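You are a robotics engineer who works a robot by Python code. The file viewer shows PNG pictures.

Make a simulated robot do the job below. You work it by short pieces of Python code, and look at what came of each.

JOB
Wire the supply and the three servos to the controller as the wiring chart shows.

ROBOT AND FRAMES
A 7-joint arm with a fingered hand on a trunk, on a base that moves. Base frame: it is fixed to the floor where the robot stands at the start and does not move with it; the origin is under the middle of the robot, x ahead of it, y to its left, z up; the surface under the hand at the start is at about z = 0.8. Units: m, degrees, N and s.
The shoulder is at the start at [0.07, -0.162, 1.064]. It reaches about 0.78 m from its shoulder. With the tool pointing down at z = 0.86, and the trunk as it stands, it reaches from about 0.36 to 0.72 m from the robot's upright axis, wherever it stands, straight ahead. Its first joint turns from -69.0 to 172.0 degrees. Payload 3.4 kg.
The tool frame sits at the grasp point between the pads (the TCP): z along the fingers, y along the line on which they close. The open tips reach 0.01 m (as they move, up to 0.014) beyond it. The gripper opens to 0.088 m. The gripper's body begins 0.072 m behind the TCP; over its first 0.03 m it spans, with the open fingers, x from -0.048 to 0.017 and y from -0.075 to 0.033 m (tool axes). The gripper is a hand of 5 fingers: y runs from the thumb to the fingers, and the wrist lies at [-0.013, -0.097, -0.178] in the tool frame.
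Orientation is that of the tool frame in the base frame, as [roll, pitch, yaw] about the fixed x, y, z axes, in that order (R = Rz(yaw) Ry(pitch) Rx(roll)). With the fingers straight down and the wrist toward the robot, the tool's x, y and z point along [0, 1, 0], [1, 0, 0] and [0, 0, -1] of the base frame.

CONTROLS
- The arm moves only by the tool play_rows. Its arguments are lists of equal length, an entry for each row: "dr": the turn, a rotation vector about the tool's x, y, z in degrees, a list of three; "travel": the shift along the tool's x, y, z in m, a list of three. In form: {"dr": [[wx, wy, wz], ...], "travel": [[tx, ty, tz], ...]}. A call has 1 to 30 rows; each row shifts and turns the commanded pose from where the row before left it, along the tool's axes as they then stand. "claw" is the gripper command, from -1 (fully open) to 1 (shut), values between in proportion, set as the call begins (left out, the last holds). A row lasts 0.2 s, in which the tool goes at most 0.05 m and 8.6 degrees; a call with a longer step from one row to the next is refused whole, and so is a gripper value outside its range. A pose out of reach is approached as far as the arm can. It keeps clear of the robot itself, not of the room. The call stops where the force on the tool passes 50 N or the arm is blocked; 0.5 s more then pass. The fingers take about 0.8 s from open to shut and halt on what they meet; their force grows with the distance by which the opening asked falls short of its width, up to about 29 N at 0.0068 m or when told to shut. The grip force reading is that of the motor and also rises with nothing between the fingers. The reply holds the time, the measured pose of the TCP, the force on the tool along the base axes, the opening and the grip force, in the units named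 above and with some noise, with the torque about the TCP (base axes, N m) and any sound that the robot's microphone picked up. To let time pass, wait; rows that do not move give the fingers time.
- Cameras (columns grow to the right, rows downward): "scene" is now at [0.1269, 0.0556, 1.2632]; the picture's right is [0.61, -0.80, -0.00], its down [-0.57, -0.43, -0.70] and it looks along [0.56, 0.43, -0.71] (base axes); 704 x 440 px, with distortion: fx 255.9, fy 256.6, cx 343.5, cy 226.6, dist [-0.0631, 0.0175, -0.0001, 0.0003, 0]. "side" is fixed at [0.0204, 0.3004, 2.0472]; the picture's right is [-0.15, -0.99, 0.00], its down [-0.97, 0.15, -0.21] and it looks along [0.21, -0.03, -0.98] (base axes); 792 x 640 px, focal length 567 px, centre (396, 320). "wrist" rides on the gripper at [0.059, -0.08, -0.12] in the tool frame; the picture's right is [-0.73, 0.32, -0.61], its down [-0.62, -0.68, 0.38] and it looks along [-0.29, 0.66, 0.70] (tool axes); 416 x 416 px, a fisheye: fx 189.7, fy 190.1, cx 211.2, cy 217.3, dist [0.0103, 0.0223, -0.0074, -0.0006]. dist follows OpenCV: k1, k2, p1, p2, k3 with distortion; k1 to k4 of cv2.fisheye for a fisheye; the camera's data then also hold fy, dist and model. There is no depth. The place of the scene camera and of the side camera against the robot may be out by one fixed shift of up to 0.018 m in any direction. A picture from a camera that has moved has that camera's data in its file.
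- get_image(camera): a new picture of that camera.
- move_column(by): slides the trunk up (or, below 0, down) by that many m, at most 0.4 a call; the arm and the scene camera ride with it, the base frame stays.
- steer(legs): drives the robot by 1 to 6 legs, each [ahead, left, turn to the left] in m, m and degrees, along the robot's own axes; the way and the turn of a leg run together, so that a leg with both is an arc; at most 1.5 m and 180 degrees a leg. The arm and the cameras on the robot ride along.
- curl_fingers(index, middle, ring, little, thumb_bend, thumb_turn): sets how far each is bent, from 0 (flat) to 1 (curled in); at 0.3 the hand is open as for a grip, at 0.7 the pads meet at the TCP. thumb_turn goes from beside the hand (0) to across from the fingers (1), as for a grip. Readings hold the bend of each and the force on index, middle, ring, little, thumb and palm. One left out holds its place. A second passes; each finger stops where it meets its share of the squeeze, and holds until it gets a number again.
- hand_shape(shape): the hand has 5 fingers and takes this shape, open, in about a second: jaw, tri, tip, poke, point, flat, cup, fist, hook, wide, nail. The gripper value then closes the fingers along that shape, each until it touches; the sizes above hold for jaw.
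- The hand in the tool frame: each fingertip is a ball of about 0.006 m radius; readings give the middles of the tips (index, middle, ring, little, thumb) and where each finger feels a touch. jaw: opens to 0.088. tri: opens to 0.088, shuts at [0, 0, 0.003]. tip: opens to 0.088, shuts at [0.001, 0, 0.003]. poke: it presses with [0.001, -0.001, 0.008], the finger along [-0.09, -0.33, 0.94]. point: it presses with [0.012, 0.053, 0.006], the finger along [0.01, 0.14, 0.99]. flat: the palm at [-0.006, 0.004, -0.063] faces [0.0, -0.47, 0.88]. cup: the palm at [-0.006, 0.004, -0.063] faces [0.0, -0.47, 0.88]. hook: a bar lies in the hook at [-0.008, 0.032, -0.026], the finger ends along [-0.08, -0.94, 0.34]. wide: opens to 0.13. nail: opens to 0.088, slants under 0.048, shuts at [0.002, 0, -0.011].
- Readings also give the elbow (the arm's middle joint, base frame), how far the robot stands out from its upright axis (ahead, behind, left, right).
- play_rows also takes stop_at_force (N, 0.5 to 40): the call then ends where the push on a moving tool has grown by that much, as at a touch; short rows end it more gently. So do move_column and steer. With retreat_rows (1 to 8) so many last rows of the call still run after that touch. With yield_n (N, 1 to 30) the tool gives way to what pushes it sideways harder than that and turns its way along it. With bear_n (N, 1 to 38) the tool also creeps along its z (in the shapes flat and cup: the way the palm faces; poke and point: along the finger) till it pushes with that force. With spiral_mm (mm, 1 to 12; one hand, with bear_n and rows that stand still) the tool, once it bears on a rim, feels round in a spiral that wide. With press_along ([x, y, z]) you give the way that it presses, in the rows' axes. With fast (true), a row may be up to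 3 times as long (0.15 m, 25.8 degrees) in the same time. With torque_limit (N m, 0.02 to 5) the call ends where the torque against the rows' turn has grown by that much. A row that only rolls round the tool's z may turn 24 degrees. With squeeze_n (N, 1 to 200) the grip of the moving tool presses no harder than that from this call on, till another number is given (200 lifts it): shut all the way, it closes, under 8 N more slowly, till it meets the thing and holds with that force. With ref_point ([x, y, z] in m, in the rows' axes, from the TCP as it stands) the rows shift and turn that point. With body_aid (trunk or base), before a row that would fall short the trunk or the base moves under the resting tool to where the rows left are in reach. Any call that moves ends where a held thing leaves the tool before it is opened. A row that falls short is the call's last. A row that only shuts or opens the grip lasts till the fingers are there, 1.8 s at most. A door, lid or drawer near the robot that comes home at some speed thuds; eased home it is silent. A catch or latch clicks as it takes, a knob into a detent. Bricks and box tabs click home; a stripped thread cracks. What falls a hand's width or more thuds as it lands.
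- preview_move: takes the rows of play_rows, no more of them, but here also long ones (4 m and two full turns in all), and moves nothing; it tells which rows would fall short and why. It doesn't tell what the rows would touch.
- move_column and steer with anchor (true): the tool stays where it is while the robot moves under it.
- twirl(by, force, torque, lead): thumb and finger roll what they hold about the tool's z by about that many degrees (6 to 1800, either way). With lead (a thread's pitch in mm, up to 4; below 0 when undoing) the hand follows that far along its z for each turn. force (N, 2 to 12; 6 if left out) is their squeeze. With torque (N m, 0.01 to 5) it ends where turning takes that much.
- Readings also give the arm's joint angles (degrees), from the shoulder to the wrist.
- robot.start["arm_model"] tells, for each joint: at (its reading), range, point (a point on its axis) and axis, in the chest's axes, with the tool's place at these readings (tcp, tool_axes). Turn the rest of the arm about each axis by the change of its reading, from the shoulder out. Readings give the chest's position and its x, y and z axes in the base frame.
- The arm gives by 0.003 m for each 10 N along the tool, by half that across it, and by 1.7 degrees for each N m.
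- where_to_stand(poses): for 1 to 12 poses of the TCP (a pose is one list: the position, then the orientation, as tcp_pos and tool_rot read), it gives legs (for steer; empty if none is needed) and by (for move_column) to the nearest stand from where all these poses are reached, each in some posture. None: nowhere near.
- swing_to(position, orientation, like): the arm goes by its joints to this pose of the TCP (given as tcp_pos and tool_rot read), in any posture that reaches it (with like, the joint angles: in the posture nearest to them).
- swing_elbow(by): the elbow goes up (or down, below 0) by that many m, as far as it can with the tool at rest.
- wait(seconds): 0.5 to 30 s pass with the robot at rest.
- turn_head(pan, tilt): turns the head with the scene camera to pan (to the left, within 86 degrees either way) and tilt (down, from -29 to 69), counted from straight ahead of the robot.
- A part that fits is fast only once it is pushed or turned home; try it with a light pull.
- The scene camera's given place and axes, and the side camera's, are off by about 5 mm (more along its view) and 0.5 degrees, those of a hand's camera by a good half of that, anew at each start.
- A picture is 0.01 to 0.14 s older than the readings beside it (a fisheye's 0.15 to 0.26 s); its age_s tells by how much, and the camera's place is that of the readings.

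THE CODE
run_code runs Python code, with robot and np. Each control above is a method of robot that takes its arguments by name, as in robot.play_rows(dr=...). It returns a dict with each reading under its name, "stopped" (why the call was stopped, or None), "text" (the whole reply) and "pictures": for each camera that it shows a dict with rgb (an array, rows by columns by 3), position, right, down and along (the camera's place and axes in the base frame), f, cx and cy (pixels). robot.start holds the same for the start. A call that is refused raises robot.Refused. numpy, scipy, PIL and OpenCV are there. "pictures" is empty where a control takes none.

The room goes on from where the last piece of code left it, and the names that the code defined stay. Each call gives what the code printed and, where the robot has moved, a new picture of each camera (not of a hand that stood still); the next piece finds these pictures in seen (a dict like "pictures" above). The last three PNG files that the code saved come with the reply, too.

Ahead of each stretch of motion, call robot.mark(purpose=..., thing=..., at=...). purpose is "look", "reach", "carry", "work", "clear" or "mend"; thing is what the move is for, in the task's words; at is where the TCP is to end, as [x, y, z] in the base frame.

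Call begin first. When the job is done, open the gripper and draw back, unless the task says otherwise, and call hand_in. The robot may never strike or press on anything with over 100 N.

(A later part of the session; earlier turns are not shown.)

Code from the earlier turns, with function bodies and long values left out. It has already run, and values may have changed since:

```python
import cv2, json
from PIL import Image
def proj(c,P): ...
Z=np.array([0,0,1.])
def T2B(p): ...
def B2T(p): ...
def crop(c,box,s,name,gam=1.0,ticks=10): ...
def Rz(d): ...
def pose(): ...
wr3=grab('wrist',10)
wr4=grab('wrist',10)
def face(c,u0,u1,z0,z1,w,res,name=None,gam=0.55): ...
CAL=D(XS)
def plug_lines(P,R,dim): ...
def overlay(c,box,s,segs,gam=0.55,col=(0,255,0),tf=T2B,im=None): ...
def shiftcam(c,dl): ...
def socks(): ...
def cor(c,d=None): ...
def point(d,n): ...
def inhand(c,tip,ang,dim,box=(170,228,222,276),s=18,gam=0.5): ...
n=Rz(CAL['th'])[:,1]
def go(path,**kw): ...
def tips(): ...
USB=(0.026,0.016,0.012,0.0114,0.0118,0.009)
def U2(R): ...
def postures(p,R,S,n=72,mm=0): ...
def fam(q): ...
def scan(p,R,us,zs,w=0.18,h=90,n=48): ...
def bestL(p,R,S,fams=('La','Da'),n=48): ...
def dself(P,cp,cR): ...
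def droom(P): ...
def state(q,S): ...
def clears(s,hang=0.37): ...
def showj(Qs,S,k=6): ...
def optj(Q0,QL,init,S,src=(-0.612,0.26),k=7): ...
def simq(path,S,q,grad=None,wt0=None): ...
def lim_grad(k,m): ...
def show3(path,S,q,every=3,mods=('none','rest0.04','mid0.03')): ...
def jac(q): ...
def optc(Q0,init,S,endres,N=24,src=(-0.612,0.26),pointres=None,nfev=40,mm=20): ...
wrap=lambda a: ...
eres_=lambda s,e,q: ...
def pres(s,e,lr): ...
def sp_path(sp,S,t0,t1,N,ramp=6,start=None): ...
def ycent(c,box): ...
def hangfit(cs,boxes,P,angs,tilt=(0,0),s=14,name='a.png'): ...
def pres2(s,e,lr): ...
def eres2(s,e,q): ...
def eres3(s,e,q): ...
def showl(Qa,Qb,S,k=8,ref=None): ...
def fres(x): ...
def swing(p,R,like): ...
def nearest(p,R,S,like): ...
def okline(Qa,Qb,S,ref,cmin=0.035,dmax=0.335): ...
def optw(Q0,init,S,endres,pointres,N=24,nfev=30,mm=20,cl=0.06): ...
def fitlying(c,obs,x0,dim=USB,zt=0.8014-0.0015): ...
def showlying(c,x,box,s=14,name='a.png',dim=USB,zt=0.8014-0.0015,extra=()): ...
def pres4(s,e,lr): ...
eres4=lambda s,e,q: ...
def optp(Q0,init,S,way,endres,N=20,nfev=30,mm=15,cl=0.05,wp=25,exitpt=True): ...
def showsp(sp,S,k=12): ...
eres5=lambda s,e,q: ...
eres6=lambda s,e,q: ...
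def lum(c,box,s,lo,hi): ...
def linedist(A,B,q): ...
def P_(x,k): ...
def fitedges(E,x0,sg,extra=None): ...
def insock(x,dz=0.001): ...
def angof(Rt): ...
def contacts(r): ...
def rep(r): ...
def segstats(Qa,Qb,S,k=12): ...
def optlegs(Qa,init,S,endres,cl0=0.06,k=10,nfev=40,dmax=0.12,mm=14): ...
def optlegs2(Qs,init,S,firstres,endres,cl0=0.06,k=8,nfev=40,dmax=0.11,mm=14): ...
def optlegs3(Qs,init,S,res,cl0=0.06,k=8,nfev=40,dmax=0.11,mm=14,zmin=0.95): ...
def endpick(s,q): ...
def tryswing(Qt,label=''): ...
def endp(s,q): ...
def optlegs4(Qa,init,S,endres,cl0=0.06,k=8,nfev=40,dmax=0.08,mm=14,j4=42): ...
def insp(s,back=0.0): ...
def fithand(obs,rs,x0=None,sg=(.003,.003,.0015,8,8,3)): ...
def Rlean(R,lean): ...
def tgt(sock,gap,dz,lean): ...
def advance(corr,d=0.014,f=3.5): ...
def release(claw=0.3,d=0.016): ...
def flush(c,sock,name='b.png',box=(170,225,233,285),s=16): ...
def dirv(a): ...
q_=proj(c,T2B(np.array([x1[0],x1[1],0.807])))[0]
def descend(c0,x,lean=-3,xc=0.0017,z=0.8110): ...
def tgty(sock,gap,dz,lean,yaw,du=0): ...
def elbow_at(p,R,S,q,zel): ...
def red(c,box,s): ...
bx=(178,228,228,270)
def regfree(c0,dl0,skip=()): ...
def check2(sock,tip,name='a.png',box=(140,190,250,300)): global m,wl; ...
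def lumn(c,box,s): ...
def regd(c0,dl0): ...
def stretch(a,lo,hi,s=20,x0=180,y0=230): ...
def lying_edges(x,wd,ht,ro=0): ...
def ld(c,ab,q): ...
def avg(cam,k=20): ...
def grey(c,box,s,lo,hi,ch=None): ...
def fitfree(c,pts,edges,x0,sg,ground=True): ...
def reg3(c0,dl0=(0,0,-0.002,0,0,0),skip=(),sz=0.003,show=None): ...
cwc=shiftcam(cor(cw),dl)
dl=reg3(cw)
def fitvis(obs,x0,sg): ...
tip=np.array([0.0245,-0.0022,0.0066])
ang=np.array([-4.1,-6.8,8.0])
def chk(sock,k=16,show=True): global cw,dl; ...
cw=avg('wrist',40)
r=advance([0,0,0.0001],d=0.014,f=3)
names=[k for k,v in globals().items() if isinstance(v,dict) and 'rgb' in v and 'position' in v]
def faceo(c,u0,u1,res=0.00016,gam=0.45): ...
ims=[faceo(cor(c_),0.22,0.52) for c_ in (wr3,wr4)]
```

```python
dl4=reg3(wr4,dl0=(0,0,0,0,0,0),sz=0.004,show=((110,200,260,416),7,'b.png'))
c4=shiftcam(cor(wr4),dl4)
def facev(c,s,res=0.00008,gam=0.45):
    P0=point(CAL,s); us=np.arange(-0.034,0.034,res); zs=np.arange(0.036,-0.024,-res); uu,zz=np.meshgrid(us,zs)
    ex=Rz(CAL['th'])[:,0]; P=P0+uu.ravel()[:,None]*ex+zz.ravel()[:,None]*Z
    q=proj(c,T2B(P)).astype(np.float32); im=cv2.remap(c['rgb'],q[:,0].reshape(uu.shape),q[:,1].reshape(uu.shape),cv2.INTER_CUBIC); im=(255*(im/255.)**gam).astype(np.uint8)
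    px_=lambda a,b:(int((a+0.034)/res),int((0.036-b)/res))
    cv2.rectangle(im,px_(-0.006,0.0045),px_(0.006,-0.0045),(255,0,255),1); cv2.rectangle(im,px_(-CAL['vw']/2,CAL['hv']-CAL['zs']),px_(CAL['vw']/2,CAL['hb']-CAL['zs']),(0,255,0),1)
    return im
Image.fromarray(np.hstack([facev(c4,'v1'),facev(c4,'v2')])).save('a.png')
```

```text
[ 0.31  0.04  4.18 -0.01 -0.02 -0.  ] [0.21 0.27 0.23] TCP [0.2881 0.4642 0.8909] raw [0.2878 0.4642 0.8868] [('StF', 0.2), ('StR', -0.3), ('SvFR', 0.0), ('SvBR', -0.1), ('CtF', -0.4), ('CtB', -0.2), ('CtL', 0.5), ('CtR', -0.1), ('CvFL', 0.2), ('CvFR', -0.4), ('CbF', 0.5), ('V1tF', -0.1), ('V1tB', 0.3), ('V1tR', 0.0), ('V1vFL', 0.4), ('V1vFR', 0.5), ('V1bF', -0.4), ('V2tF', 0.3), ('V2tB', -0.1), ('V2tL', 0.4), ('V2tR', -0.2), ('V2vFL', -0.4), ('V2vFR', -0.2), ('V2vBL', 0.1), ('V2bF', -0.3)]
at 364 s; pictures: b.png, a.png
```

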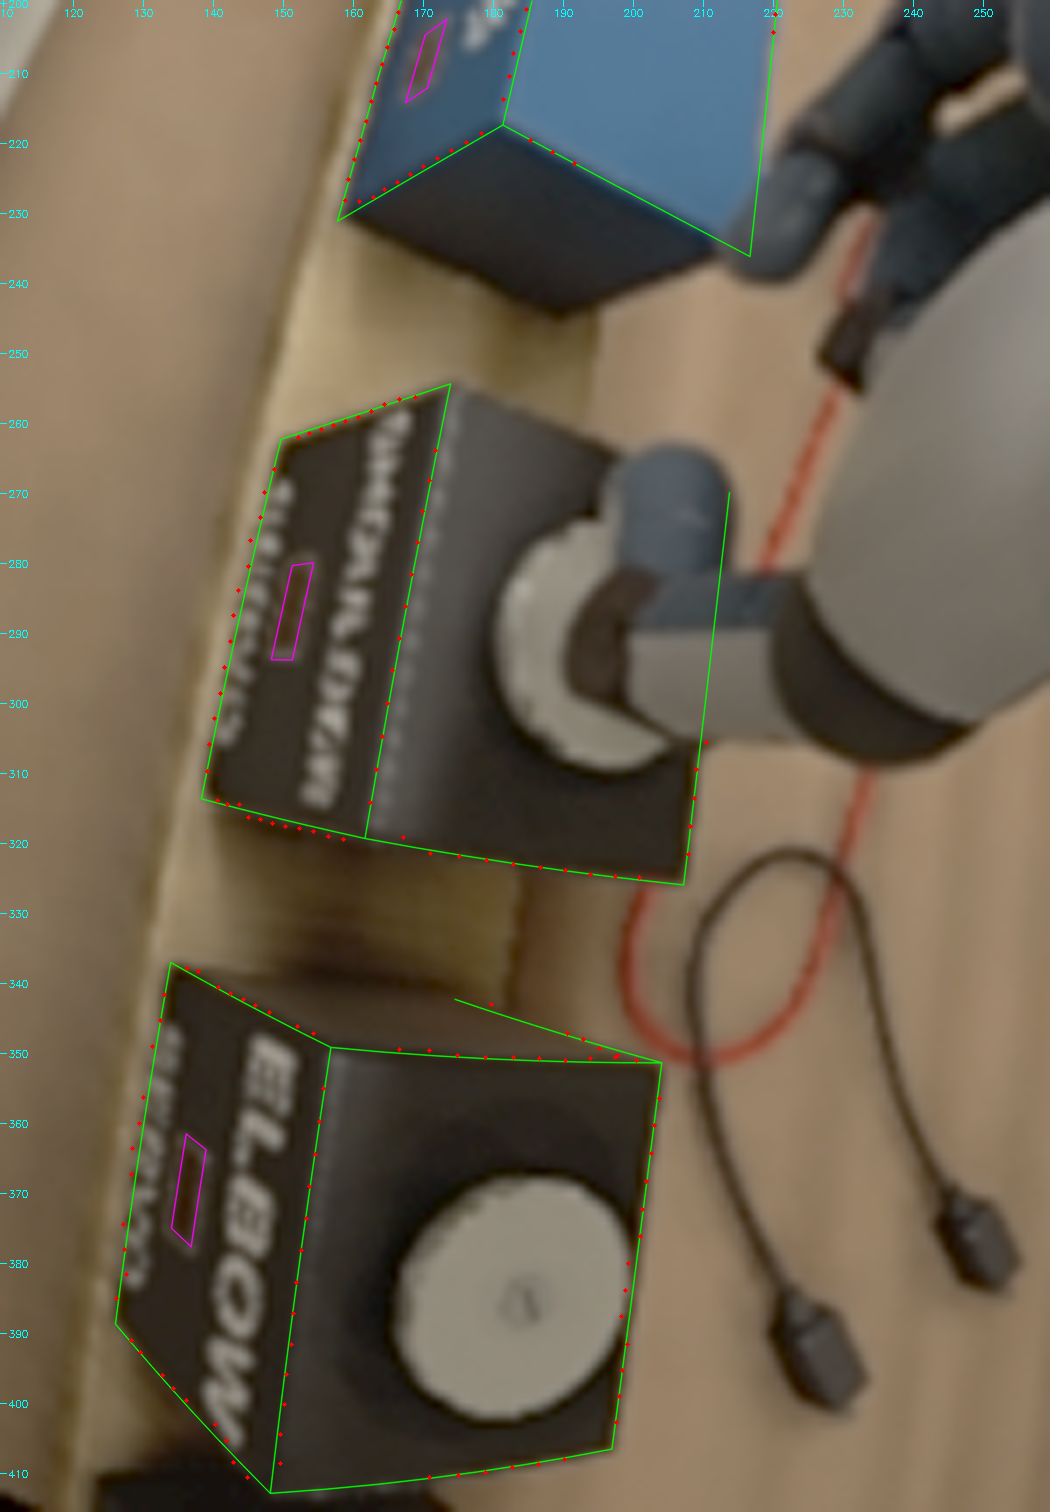

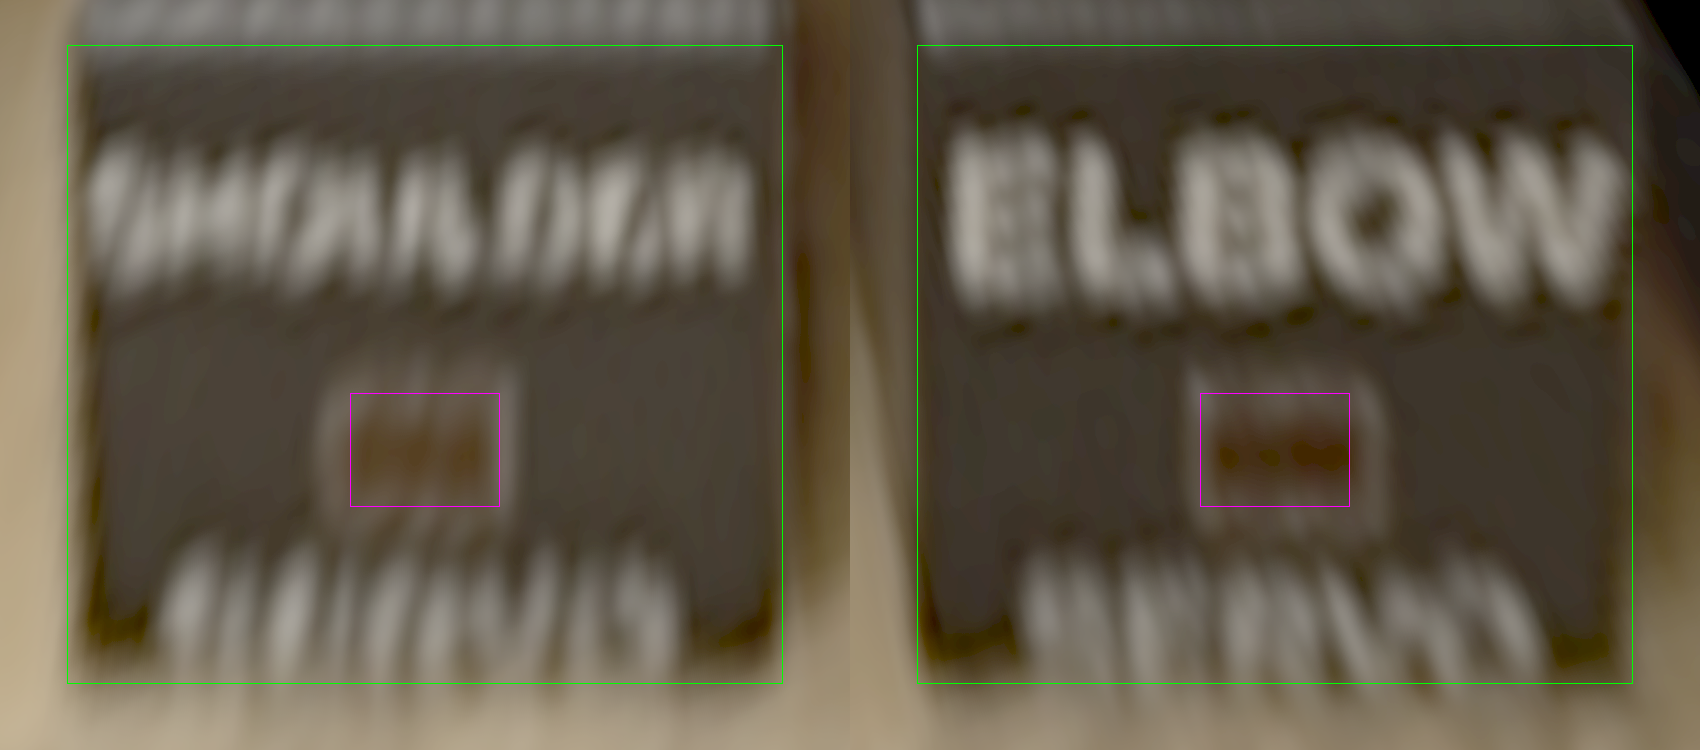

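```python
Pk=point(CAL,'v1')-n*0.013
for k in names:
    c_=globals()[k]
    if c_['rgb'].shape[1]==416 and k not in('t','t_','cwc','c4'):
        pc=B2T(c_['position'])
        if abs(pc[0]-0.3)<0.13 and pc[2]<1.05 and k[:2] in ('wv','wl','w1','wy','c0','wr','cw') and (k[:2]!='wr' or not k[2:].isdigit()): print(k,pc.round(3),c_.get('st'),proj(c_,T2B(Pk)[None])[0].round())
cwc=shiftcam(cor(cw),dl); q_=proj(cwc,T2B(Pk)[None])[0].astype(int); bx=np.array([q_[0]-30,q_[1]-28,q_[0]+35,q_[1]+28])
Image.fromarray(np.hstack([crop(cw,bx,14,None,gam=0.5,ticks=5),overlay(cwc,bx,14,plug_lines(Pk,Rz(90+CAL['th']),USB),gam=0.5)])).save('a.png')
```

```text
wl [0.336 0.475 0.96 ] 4 [133. 359.]
Traceback (most recent call last):
  File "code269", line 5, in <module>
    if c_['rgb'].shape[1]==416 and k not in('t','t_','cwc','c4'):
       ~~^^^^^^^
IndexError: only integers, slices (`:`), ellipsis (`...`), numpy.newaxis (`None`) and integer or boolean arrays are valid indices
at 364 s; pictures: none, as the robot has not moved
```

```python
PICS={k:v for k,v in list(globals().items()) if isinstance(v,dict) and 'rgb' in v and 'position' in v}
for k,pic in PICS.items():
    if pic['rgb'].shape[1]==416 and k not in('t','t_','cwc','c4'):
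        pc=B2T(pic['position'])
        if abs(pc[0]-0.3)<0.13 and pc[2]<1.05 and (k[:2]!='wr' or not k[2:].isdigit()): print(k,pc.round(3),pic.get('st'),proj(pic,T2B(Pk)[None])[0].round())
cwc=shiftcam(cor(cw),dl); q_=proj(cwc,T2B(Pk)[None])[0].astype(int); bx=np.array([q_[0]-30,q_[1]-28,q_[0]+35,q_[1]+28])
Image.fromarray(np.hstack([crop(cw,bx,14,None,gam=0.5,ticks=5),overlay(cwc,bx,14,plug_lines(Pk,Rz(90+CAL['th']),USB),gam=0.5)])).save('a.png')
```

```text
cc [0.327 0.509 0.943] 4 [176. 362.]
wl [0.336 0.475 0.96 ] 4 [133. 359.]
cw [0.306 0.473 0.949] 4 [153. 348.]
wv [0.313 0.516 1.032] 4 [135. 333.]
wv2 [0.316 0.478 0.95 ] 4 [131. 341.]
wv3 [0.313 0.485 0.952] 4 [141. 340.]
wv4 [0.314 0.485 0.951] 4 [142. 341.]
wv5 [0.32  0.492 0.951] 4 [151. 348.]
wv6 [0.236 0.488 0.957] 4 [197. 252.]
w12 [0.327 0.506 0.947] None [169. 359.]
wv7 [0.327 0.506 0.947] 4 [169. 359.]
c0 [0.327 0.506 0.947] 4 [169. 359.]
at 364 s; pictures: a.png
```

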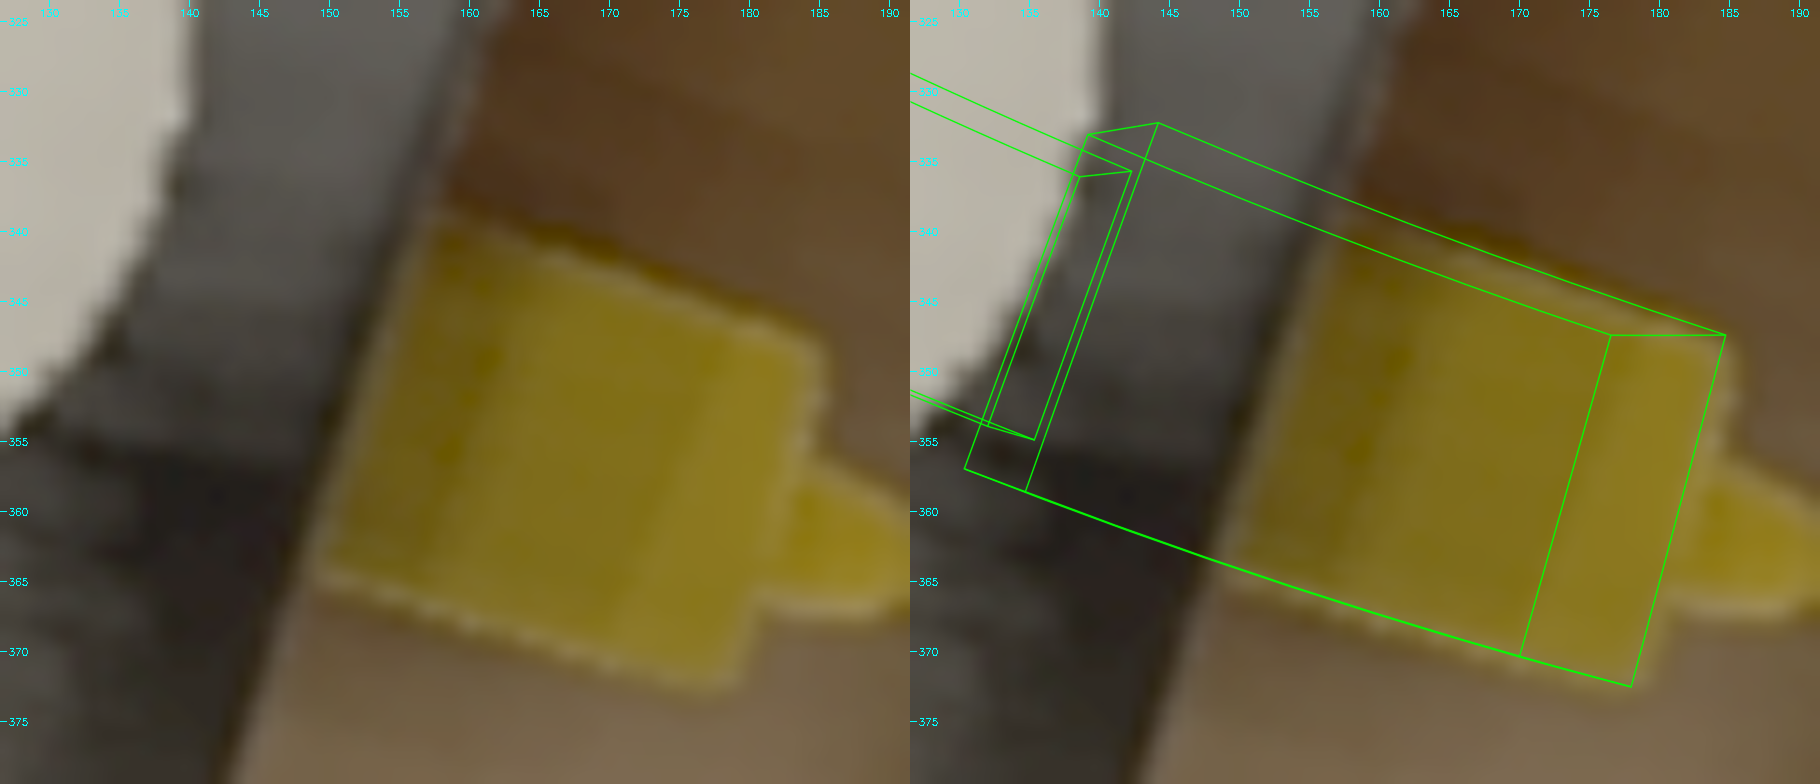

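```python
CC={}; ims=[]
for k in ('wv6','wl','wv7'):
    pic=PICS[k]; d_=reg3(pic,sz=0.003); CC[k]=shiftcam(cor(pic),d_); q_=proj(CC[k],T2B(Pk)[None])[0].astype(int); bx=np.array([q_[0]-22,q_[1]-22,q_[0]+36,q_[1]+30])
    ims.append(np.vstack([crop(pic,bx,11,None,gam=0.5,ticks=5),overlay(CC[k],bx,11,plug_lines(Pk,Rz(90+CAL['th']),USB),gam=0.5)]))
Image.fromarray(np.hstack(ims)).save('a.png')
```

```text
[-1.83  0.85 -2.65  0.09 -0.29  0.06] [0.14 0.21 0.21] TCP [0.3166 0.4342 0.8339] raw [0.3177 0.4331 0.8362] [('CtF', 0.2), ('CtB', 0.4), ('CtR', 0.1), ('V1tB', -0.2), ('V1tL', -0.2), ('V1tR', -0.5), ('V1vFL', 0.2), ('V1vBL', 1.0), ('V1bL', 0.5), ('V2tF', 0.1), ('V2tB', 0.1), ('V2tL', 0.4), ('V2tR', -0.7), ('V2vFL', -0.5), ('V2vBL', 0.3), ('V3tF', 0.1), ('V3tB', 0.1), ('V3tL', 0.1), ('V3tR', 0.5)]
[-0.4   0.96 -5.54  0.06 -0.07 -0.19] [0.16 0.19 0.16] TCP [0.4104 0.4157 0.8318] raw [0.4109 0.4149 0.8373] [('V1tF', 0.1), ('V1tB', 0.1), ('V1tR', 0.1), ('V2tF', 0.0), ('V2tB', 0.1), ('V2tR', -0.4), ('V2vFL', 0.4), ('V2vBL', 0.5), ('V2bL', 0.5), ('V3tF', 0.2), ('V3tB', -0.0), ('V3tL', 0.2), ('V3tR', 0.1), ('V3vFL', -0.6), ('V3vBL', 0.2)]
[-0.78 -1.26 -3.09  0.02  0.03  0.81] [0.17 0.31 0.32] TCP [0.4021 0.4316 0.8295] raw [0.4019 0.4318 0.8326] [('V1tF', 0.3), ('V1tR', -0.0), ('V2tR', -0.8), ('V2vFL', 0.1), ('V3tF', -0.3), ('V3tL', 0.4), ('V3tR', 0.2), ('V3vFL', 0.1)]
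at 364 s; pictures: a.png
```

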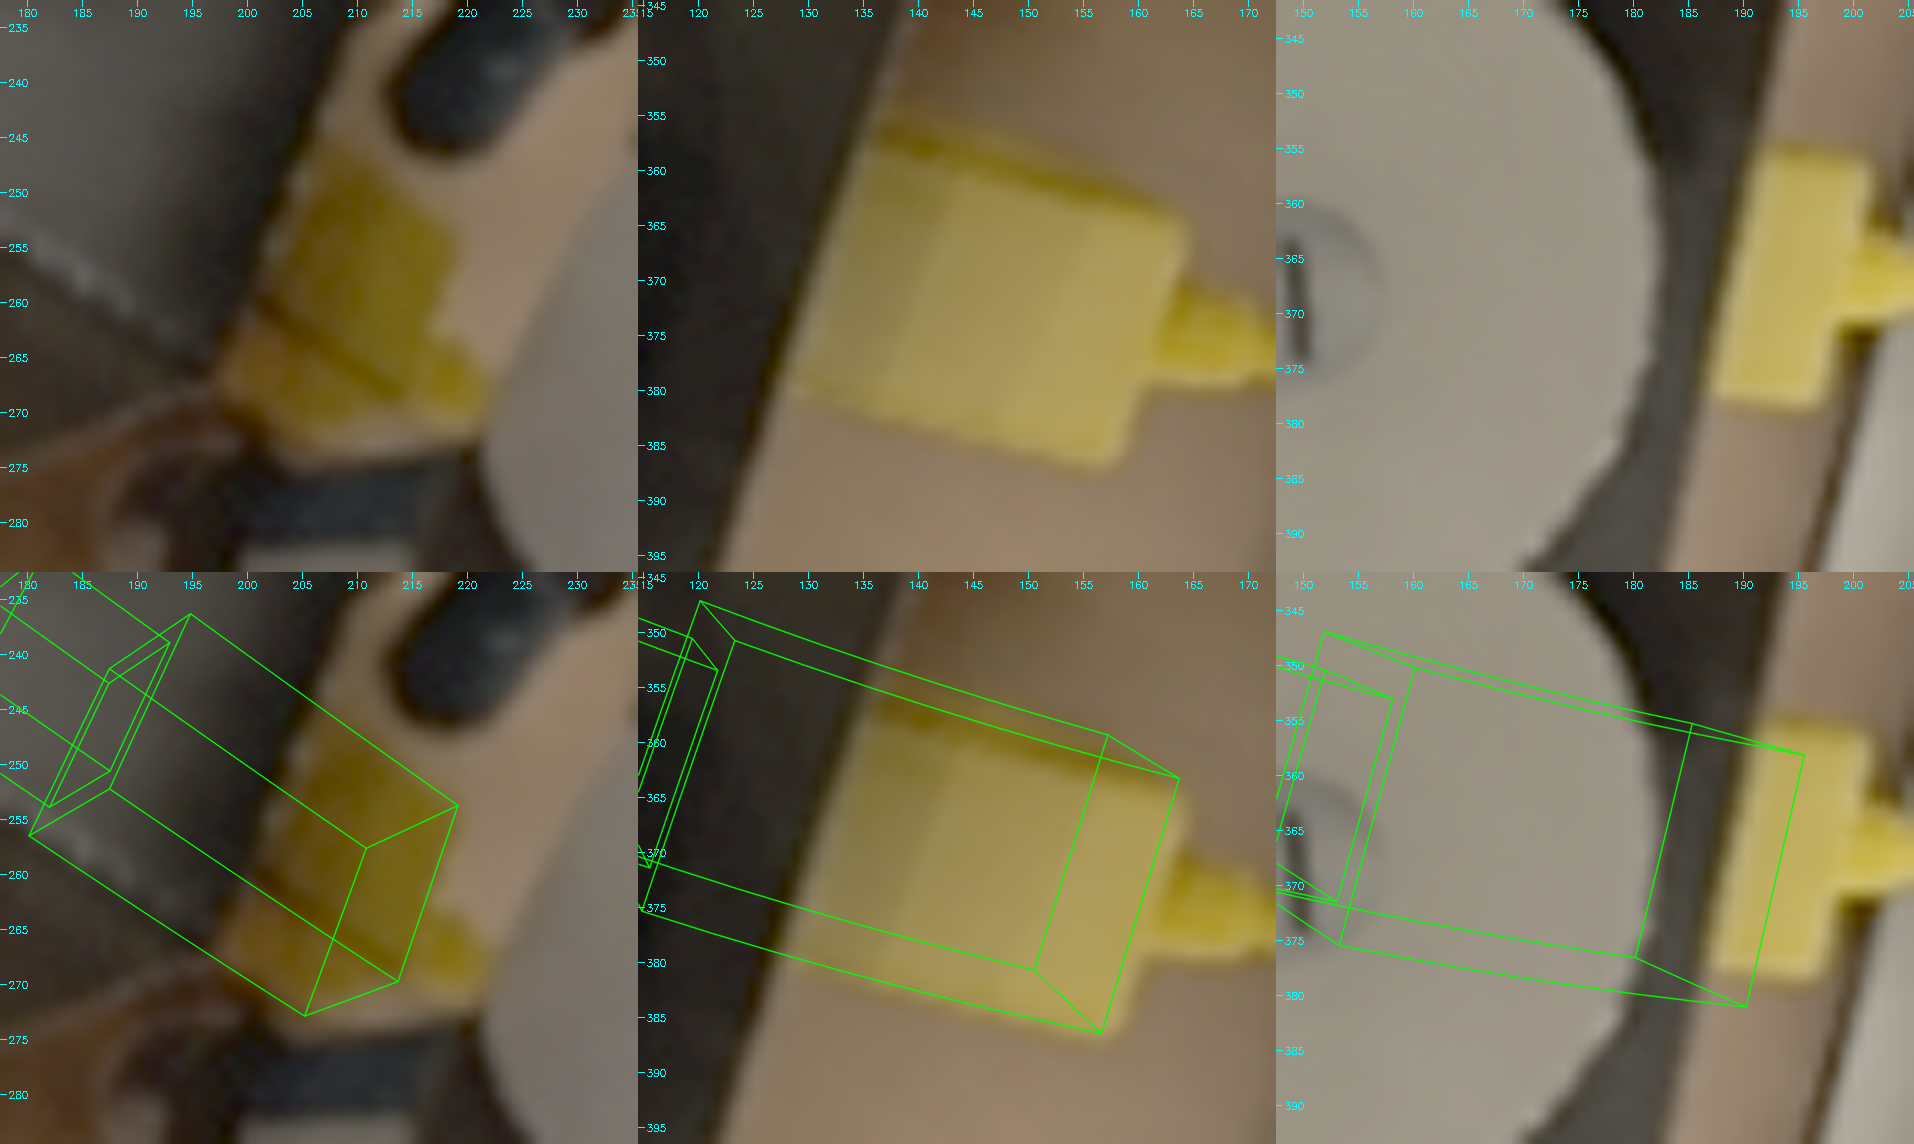

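```python
p,R=pose(); r=go([(p,R),(p-n*0.003+[0,0,0.0005],R),(p-n*0.007+[0,0,0.0012],R),(p-n*0.009+[0,0,0.0016],R)]); rep(r); tips(); e=chk('v2',40,False)
Image.fromarray(np.hstack([grey(cw,(170,228,225,272),17,1,45),inhand(cw,tip,ang,USB,box=(170,228,225,272),s=17,gam=0.42)])).save('a.png')
```

```text
t 365.1 stop  p [0.396  0.4172 0.8345] phi 87.6 zdir [ 0.132  0.119 -0.984] F [-0.7 -0.   0.2] w 0.0112 gf 11.6
   q [60.7, 27.4, 117.6, 77.9, -31.2, -37.7, -41.2] el [0.039 0.466 1.08 ] stand [-0.283  0.177 90.05   1.224]
    [] T [ 0.04  0.01 -0.01] [[0.0068, 0.0105, 0.0026], [-0.0069, 0.0121, 0.0029], [-0.0003, -0.0124, 0.0021]] [6.9, 4.5, 0.0, 0.0, 11.6, 0.0] mF 
   tips [0.0068, 0.0105, 0.0026] [-0.0003, -0.0124, 0.0021] touch [[0.0074, 0.0077, 0.0031], [-0.0073, 0.0079, 0.0022], None, None, [-0.0004, -0.0083, 0.0029]] [6.9, 4.5, 0.0, 0.0, 11.6, 0.0]
[-1.14  1.56 -1.6   0.07  0.02  0.23] [0.15 0.19 0.18] TCP [0.3968 0.4186 0.8333] raw [0.3977 0.4166 0.835 ] [('StB', -0.6), ('V1tF', 0.3), ('V1tB', -0.4), ('V1tR', 0.3), ('V2tF', -0.5), ('V2tB', 0.2), ('V2tL', -0.1), ('V2tR', -0.6), ('V2vBL', 0.5), ('V2bL', 0.4), ('V3tF', 0.2), ('V3tB', 0.3), ('V3tL', 0.0), ('V3tR', 0.1), ('V3vFL', -0.4), ('V3vBL', 0.1)]
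tip-socket (u,w,z) [-1.3 -7.6 -0.1] plug roll,pitch(down),yaw(left) [0.2 0.1 0.5] off [-0.8 -1.5  1.2]
at 365 s; pictures: scene, wrist, side, a.png
```

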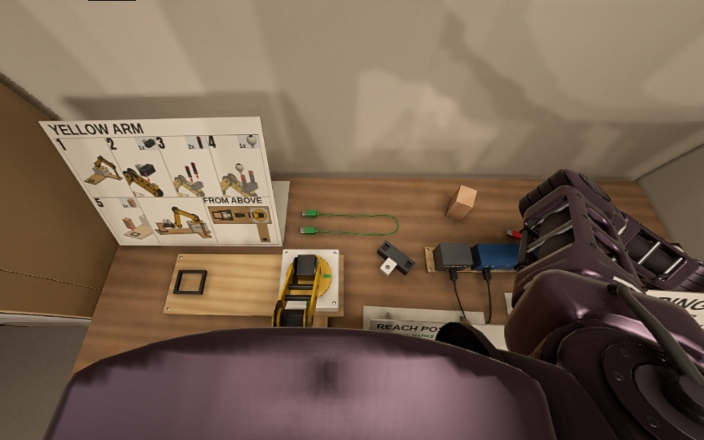

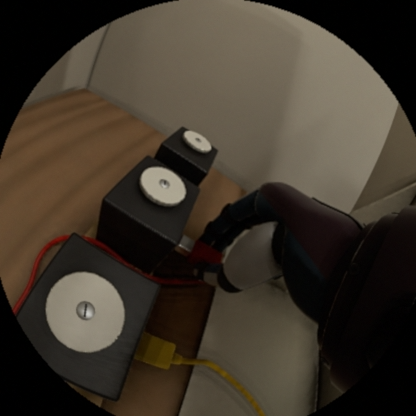

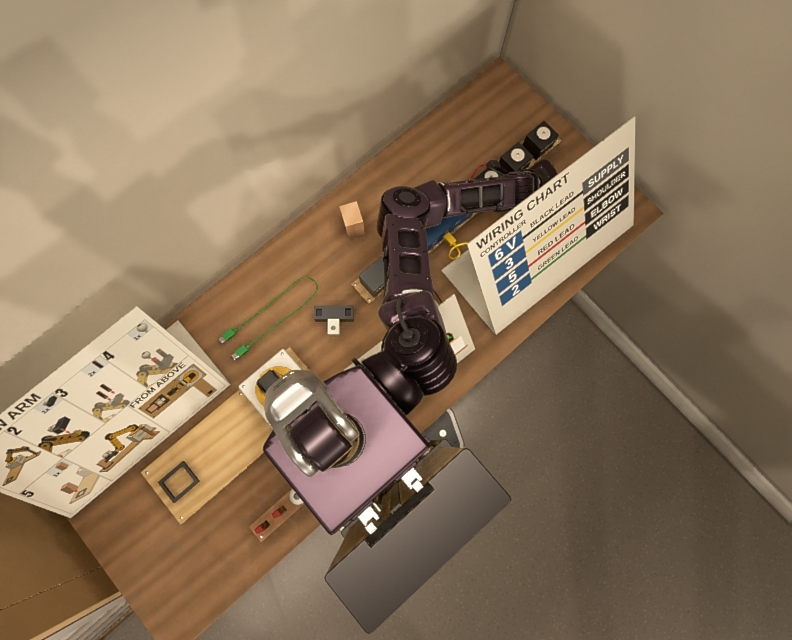

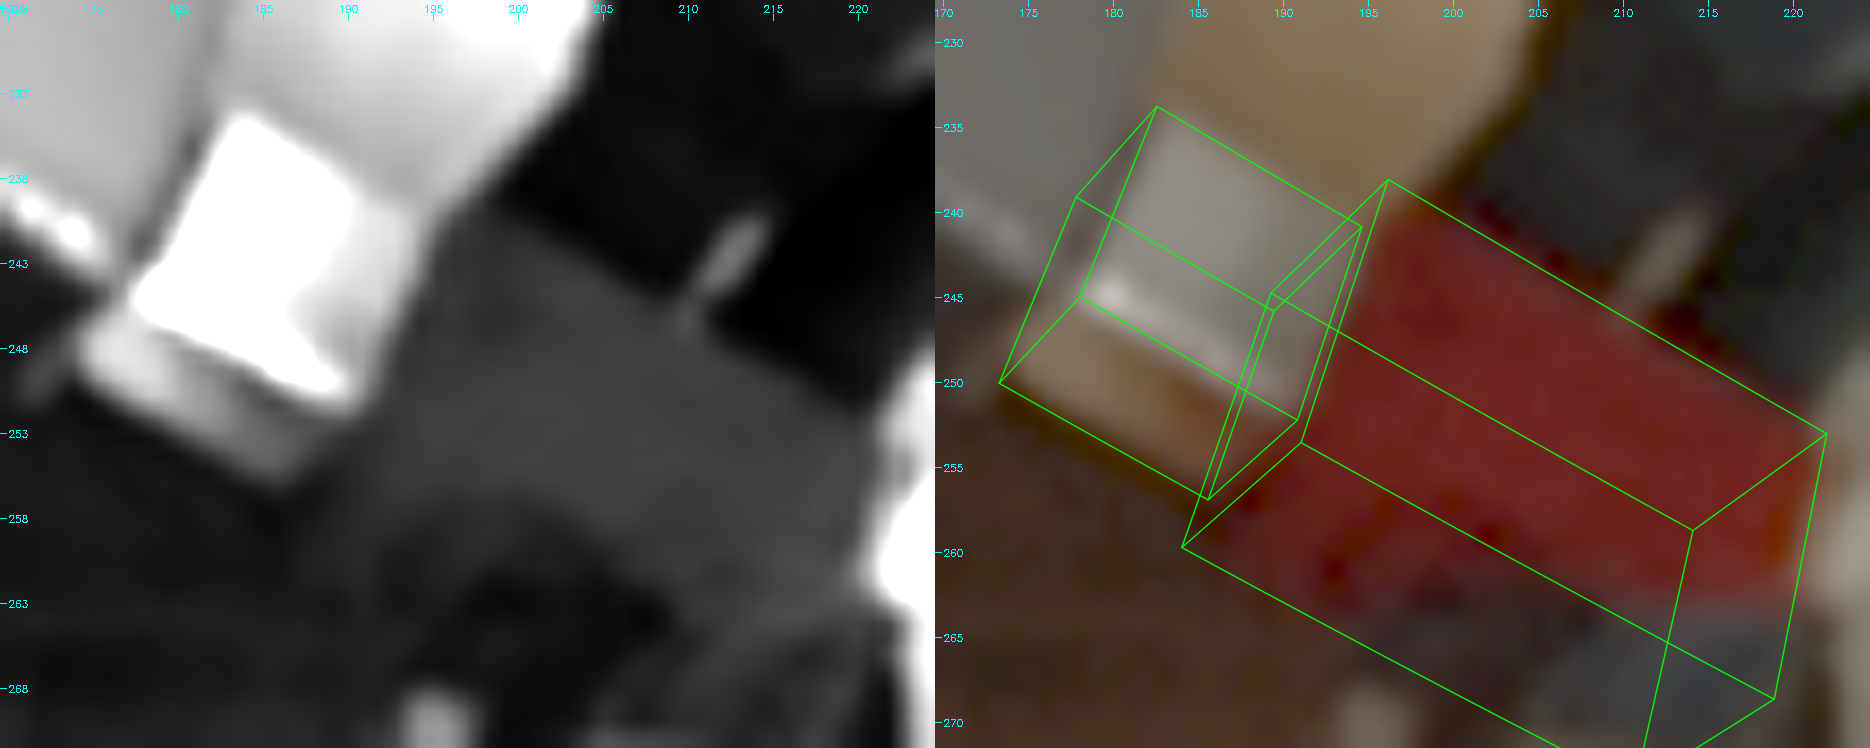

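```python
tip=np.array([0.0243,-0.0022,0.0059]); ang=np.array([-4.3,-6.3,8.0])
p,R=pose(); r=go([(p,R),(p+n*0.002+[0,0,-0.0003],R),(p+n*0.0045+[0,0,-0.0005],R),(p+n*0.0062+[0,0,-0.0005],R)],stop_at_force=2.5); rep(r); tips(); e=chk('v2',30,False)
```

```text
t 366.3 stop  p [0.3962 0.4219 0.8323] phi 87.6 zdir [ 0.132  0.119 -0.984] F [-0.   0.4 -0.6] w 0.0111 gf 12.1
   q [61.1, 27.1, 117.6, 77.3, -32.0, -36.8, -40.5] el [0.039 0.472 1.082] stand [-0.283  0.177 90.046  1.224]
    [] T [0.   0.   0.04] [[0.0068, 0.0105, 0.0026], [-0.0069, 0.0121, 0.0029], [-0.0003, -0.0124, 0.0021]] [6.3, 4.9, 0.0, 0.0, 11.2, 0.0] mF 
   tips [0.0068, 0.0105, 0.0026] [-0.0003, -0.0124, 0.0021] touch [[0.0069, 0.0079, 0.003], [-0.0069, 0.0076, 0.0018], None, None, [-0.0003, -0.008, 0.0027]] [6.3, 4.9, 0.0, 0.0, 11.2, 0.0]
[-1.34  0.86 -2.66  0.04 -0.22 -0.07] [0.17 0.18 0.2 ] TCP [0.3968 0.4235 0.8319] raw [0.3977 0.4226 0.8342] [('V1tF', -0.2), ('V1tB', 0.1), ('V1tR', -0.1), ('V2tF', 0.0), ('V2tB', 0.2), ('V2tL', 0.2), ('V2tR', -0.5), ('V2vFL', 0.1), ('V2vBL', 0.4), ('V2bL', 0.4), ('V3tF', 0.1), ('V3tB', 0.1), ('V3tL', 0.2), ('V3tR', 0.2), ('V3vFL', -0.5), ('V3vBL', 0.3)]
tip-socket (u,w,z) [-1.2 -3.1 -0.9] plug roll,pitch(down),yaw(left) [-0.1 -0.3  0.4] off [-0.5 -1.6  0.4]
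at 366 s; pictures: scene, wrist, side
```

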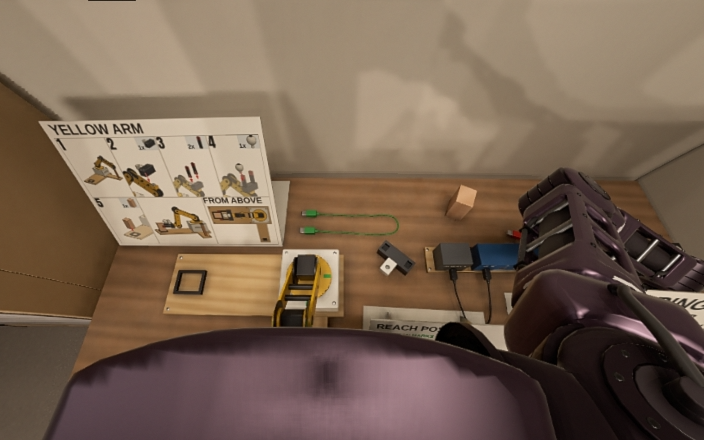

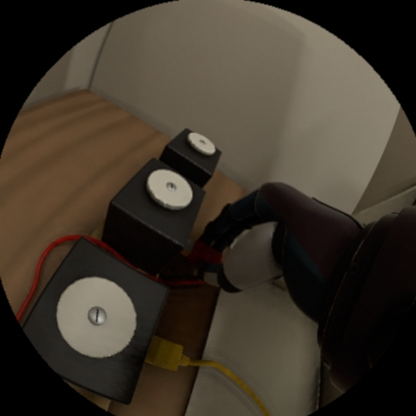

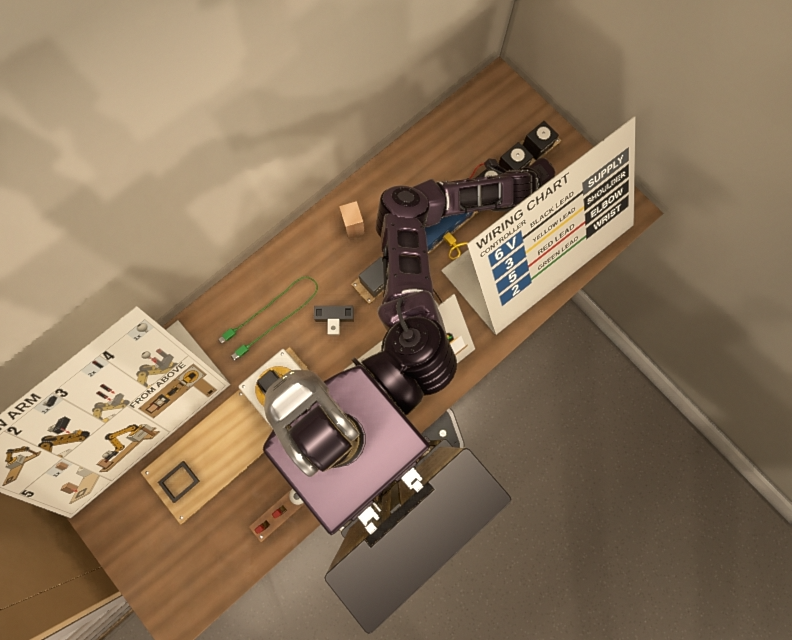

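```python
def feed(corr,d=0.013,f=3):
    p,R=pose(); p1=p+np.array(corr)+n*0.0005
    return go([(p,R),(p1,R)]+[(p1+n*x,R) for x in np.arange(0.001,d,0.0015)],stop_at_force=f)
r=feed([0.0003,0,0.0011]); rep(r); tips(); e=chk('v2',30,False)
Image.fromarray(np.hstack([grey(cw,(175,230,225,272),19,1,32),inhand(cw,tip,ang,USB,box=(175,230,225,272),s=19,gam=0.42)])).save('a.png')
```

```text
t 367.9 stop stopped in row 6: the force on the tool  p [0.3971 0.4246 0.8351] phi 87.6 zdir [ 0.132  0.119 -0.984] F [ 0.7 -2.3  1.2] w 0.0111 gf 11.8
   q [61.5, 27.1, 117.4, 77.1, -32.7, -36.5, -40.1] el [0.038 0.471 1.086] stand [-0.283  0.176 90.05   1.224]
    [] T [-0.02  0.02 -0.03] [[0.0068, 0.0105, 0.0026], [-0.0069, 0.0121, 0.0029], [-0.0013, -0.0122, 0.0019]] [5.9, 5.5, 0.1, 0.0, 11.4, 0.0] mF 
   tips [0.0068, 0.0105, 0.0026] [-0.0013, -0.0122, 0.0019] touch [[0.0069, 0.0078, 0.003], [-0.0072, 0.0093, 0.0019], None, None, [-0.0011, -0.0084, 0.0029]] [5.9, 5.5, 0.1, 0.0, 11.4, 0.0]
[-2.03  0.52 -0.87  0.02 -0.18 -0.06] [0.17 0.17 0.19] TCP [0.397  0.4263 0.8343] raw [0.3987 0.4259 0.8349] [('StB', -0.2), ('V1tF', -0.2), ('V1tB', -0.0), ('V1tR', -0.2), ('V2tF', -0.0), ('V2tB', 0.2), ('V2tL', 0.2), ('V2tR', -0.4), ('V2vFL', 0.0), ('V2vBL', 0.4), ('V2bL', 0.3), ('V3tF', 0.2), ('V3tB', 0.1), ('V3tL', 0.1), ('V3tR', 0.1), ('V3vFL', -0.5), ('V3vBL', 0.2)]
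tip-socket (u,w,z) [-1.  -0.2  1.6] plug roll,pitch(down),yaw(left) [-0.1 -0.3  0.5] off [ 0.1 -1.7  0.8]
at 368 s; pictures: scene, wrist, side, a.png
```

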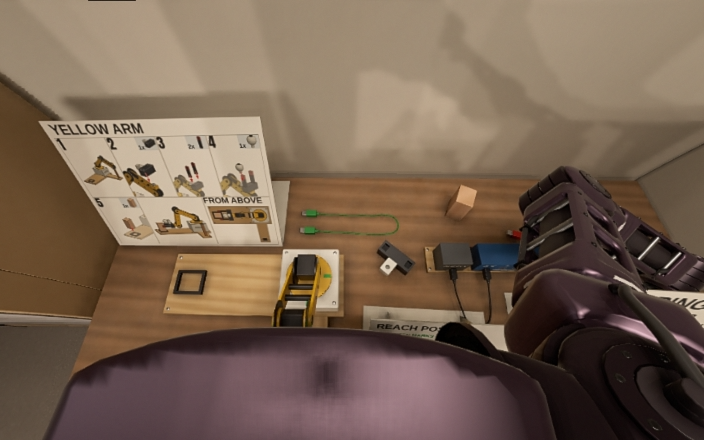

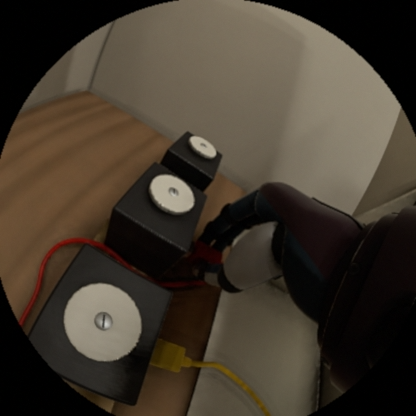

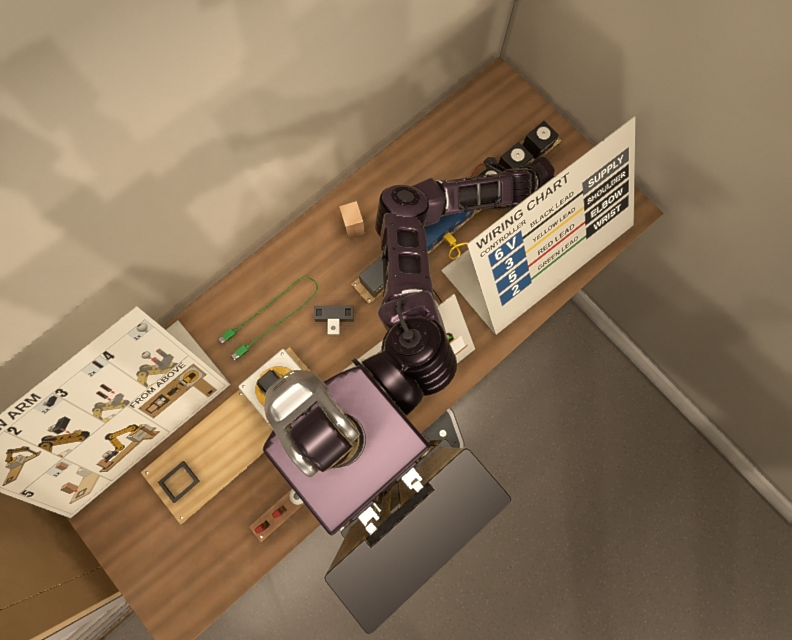

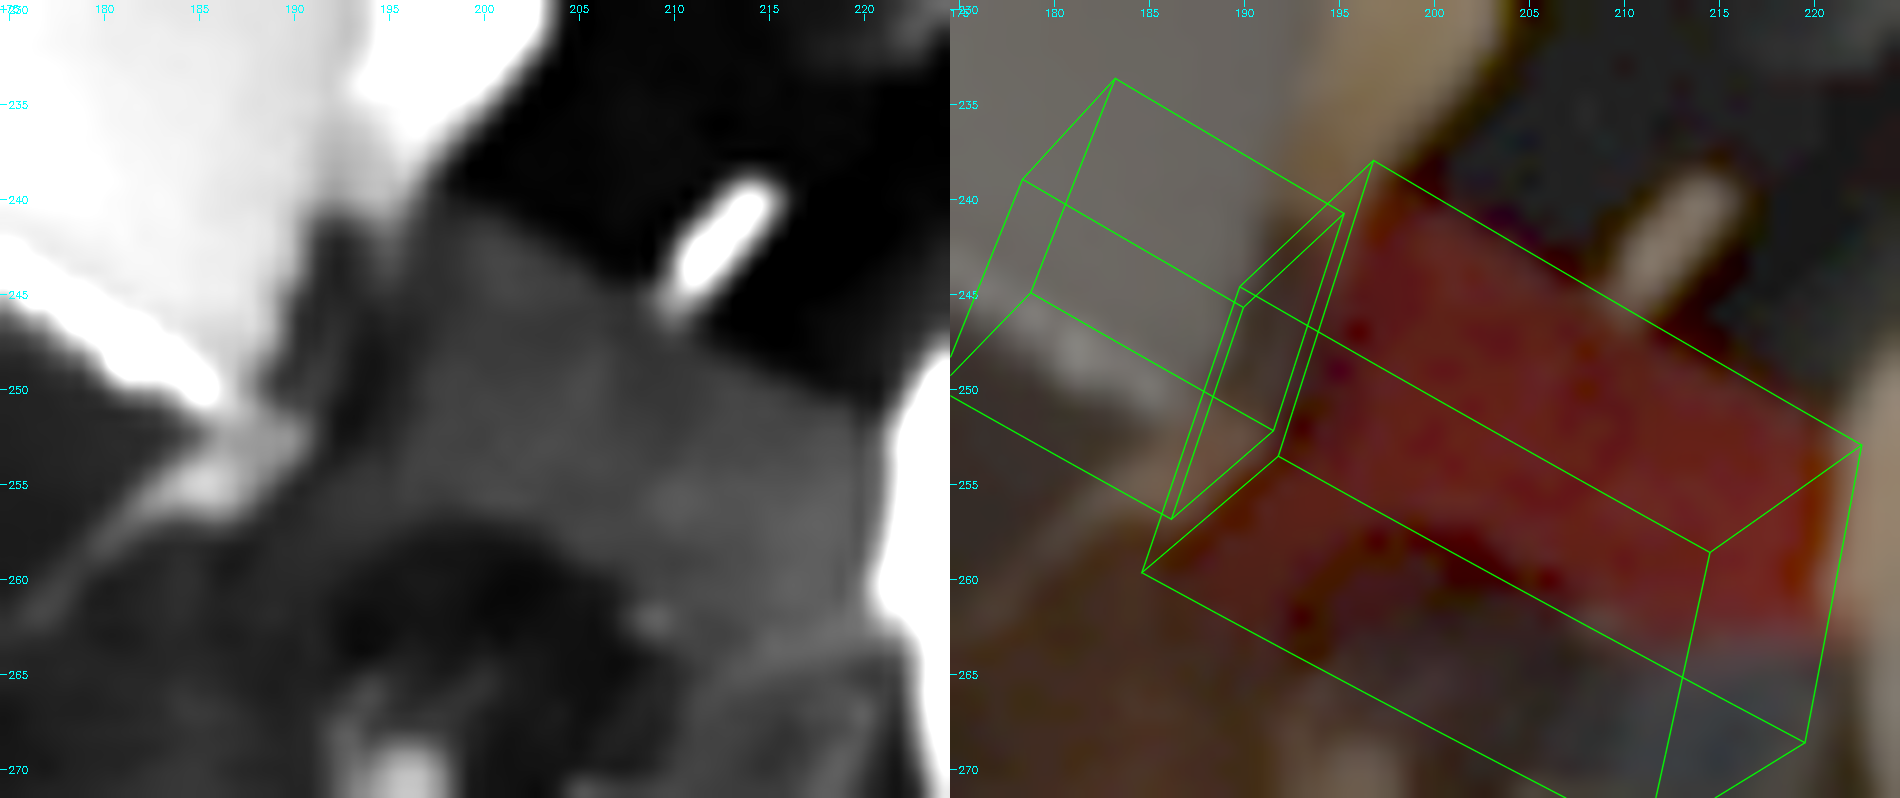

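```python
def slide(pts,f=2.5,step=0.0005,**kw):
    "pts: (u,z) offsets in mm from here; keeps a light push along the socket's axis"
    p,R=pose(); P=[np.zeros(3)]+[np.array([a,0,b])*1e-3 for a,b in pts]; path=[(p,R)]
    for a,b in zip(P[:-1],P[1:]):
        k=max(1,int(round(np.linalg.norm(b-a)/step))); path+=[(p+a+(b-a)*(i+1)/k,R) for i in range(k)]
    r=go(path,bear_n=f,press_along=(R.T@n).round(4).tolist(),**kw); print('   moved',((pose()[0]-p)*1000).round(1),[l for l in r['text'].split('\n') if 'went' in l]); return r
r=slide([(1.8,-2.4),(1.8,-2.4)]); rep(r); tips(); e=chk('v2',30,False)
Image.fromarray(np.hstack([grey(cw,(175,230,225,272),19,1,32),inhand(cw,tip,ang,USB,box=(175,230,225,272),s=19,gam=0.42)])).save('a.png')
```

```text
t 369.6 stop  p [0.3981 0.4242 0.834 ] phi 87.6 zdir [ 0.132  0.121 -0.984] F [-1.2 -3.   1.3] w 0.0107 gf 12.0
   q [61.2, 27.4, 117.6, 76.2, -32.8, -36.1, -39.8] el [0.041 0.47  1.087] stand [-0.283  0.176 90.046  1.224]
   moved [ 1.  -0.4 -1.1] []
    [] T [0.04 0.01 0.03] [[0.0068, 0.0105, 0.0026], [-0.008, 0.0119, 0.0032], [-0.0013, -0.0122, 0.0019]] [5.7, 5.2, 0.0, 0.0, 12.5, 0.1] mF 
   tips [0.0068, 0.0105, 0.0026] [-0.0013, -0.0122, 0.0019] touch [[0.007, 0.0065, 0.0032], [-0.0078, 0.0079, 0.0035], None, None, [-0.0016, -0.0094, 0.0029]] [5.7, 5.2, 0.0, 0.0, 12.5, 0.1]
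[-1.87  0.59 -1.89  0.08 -0.13 -0.08] [0.19 0.2  0.19] TCP [0.3981 0.4262 0.8319] raw [0.3998 0.4256 0.8337] [('V1tF', -0.1), ('V1tB', 0.1), ('V1tR', 0.6), ('V2tF', 0.2), ('V2tB', 0.2), ('V2tL', -0.2), ('V2tR', -0.4), ('V2vFL', 0.8), ('V2vBL', 0.5), ('V2bL', 0.1), ('V3tF', 0.2), ('V3tB', -0.0), ('V3tL', 0.2), ('V3tR', 0.3), ('V3vFL', -0.6), ('V3vBL', 0.1)]
tip-socket (u,w,z) [ 0.1 -0.4 -0.8] plug roll,pitch(down),yaw(left) [-0.  -0.3  0.5] off [-0.  -1.9  2.1]
at 370 s; pictures: scene, wrist, side, a.png
```

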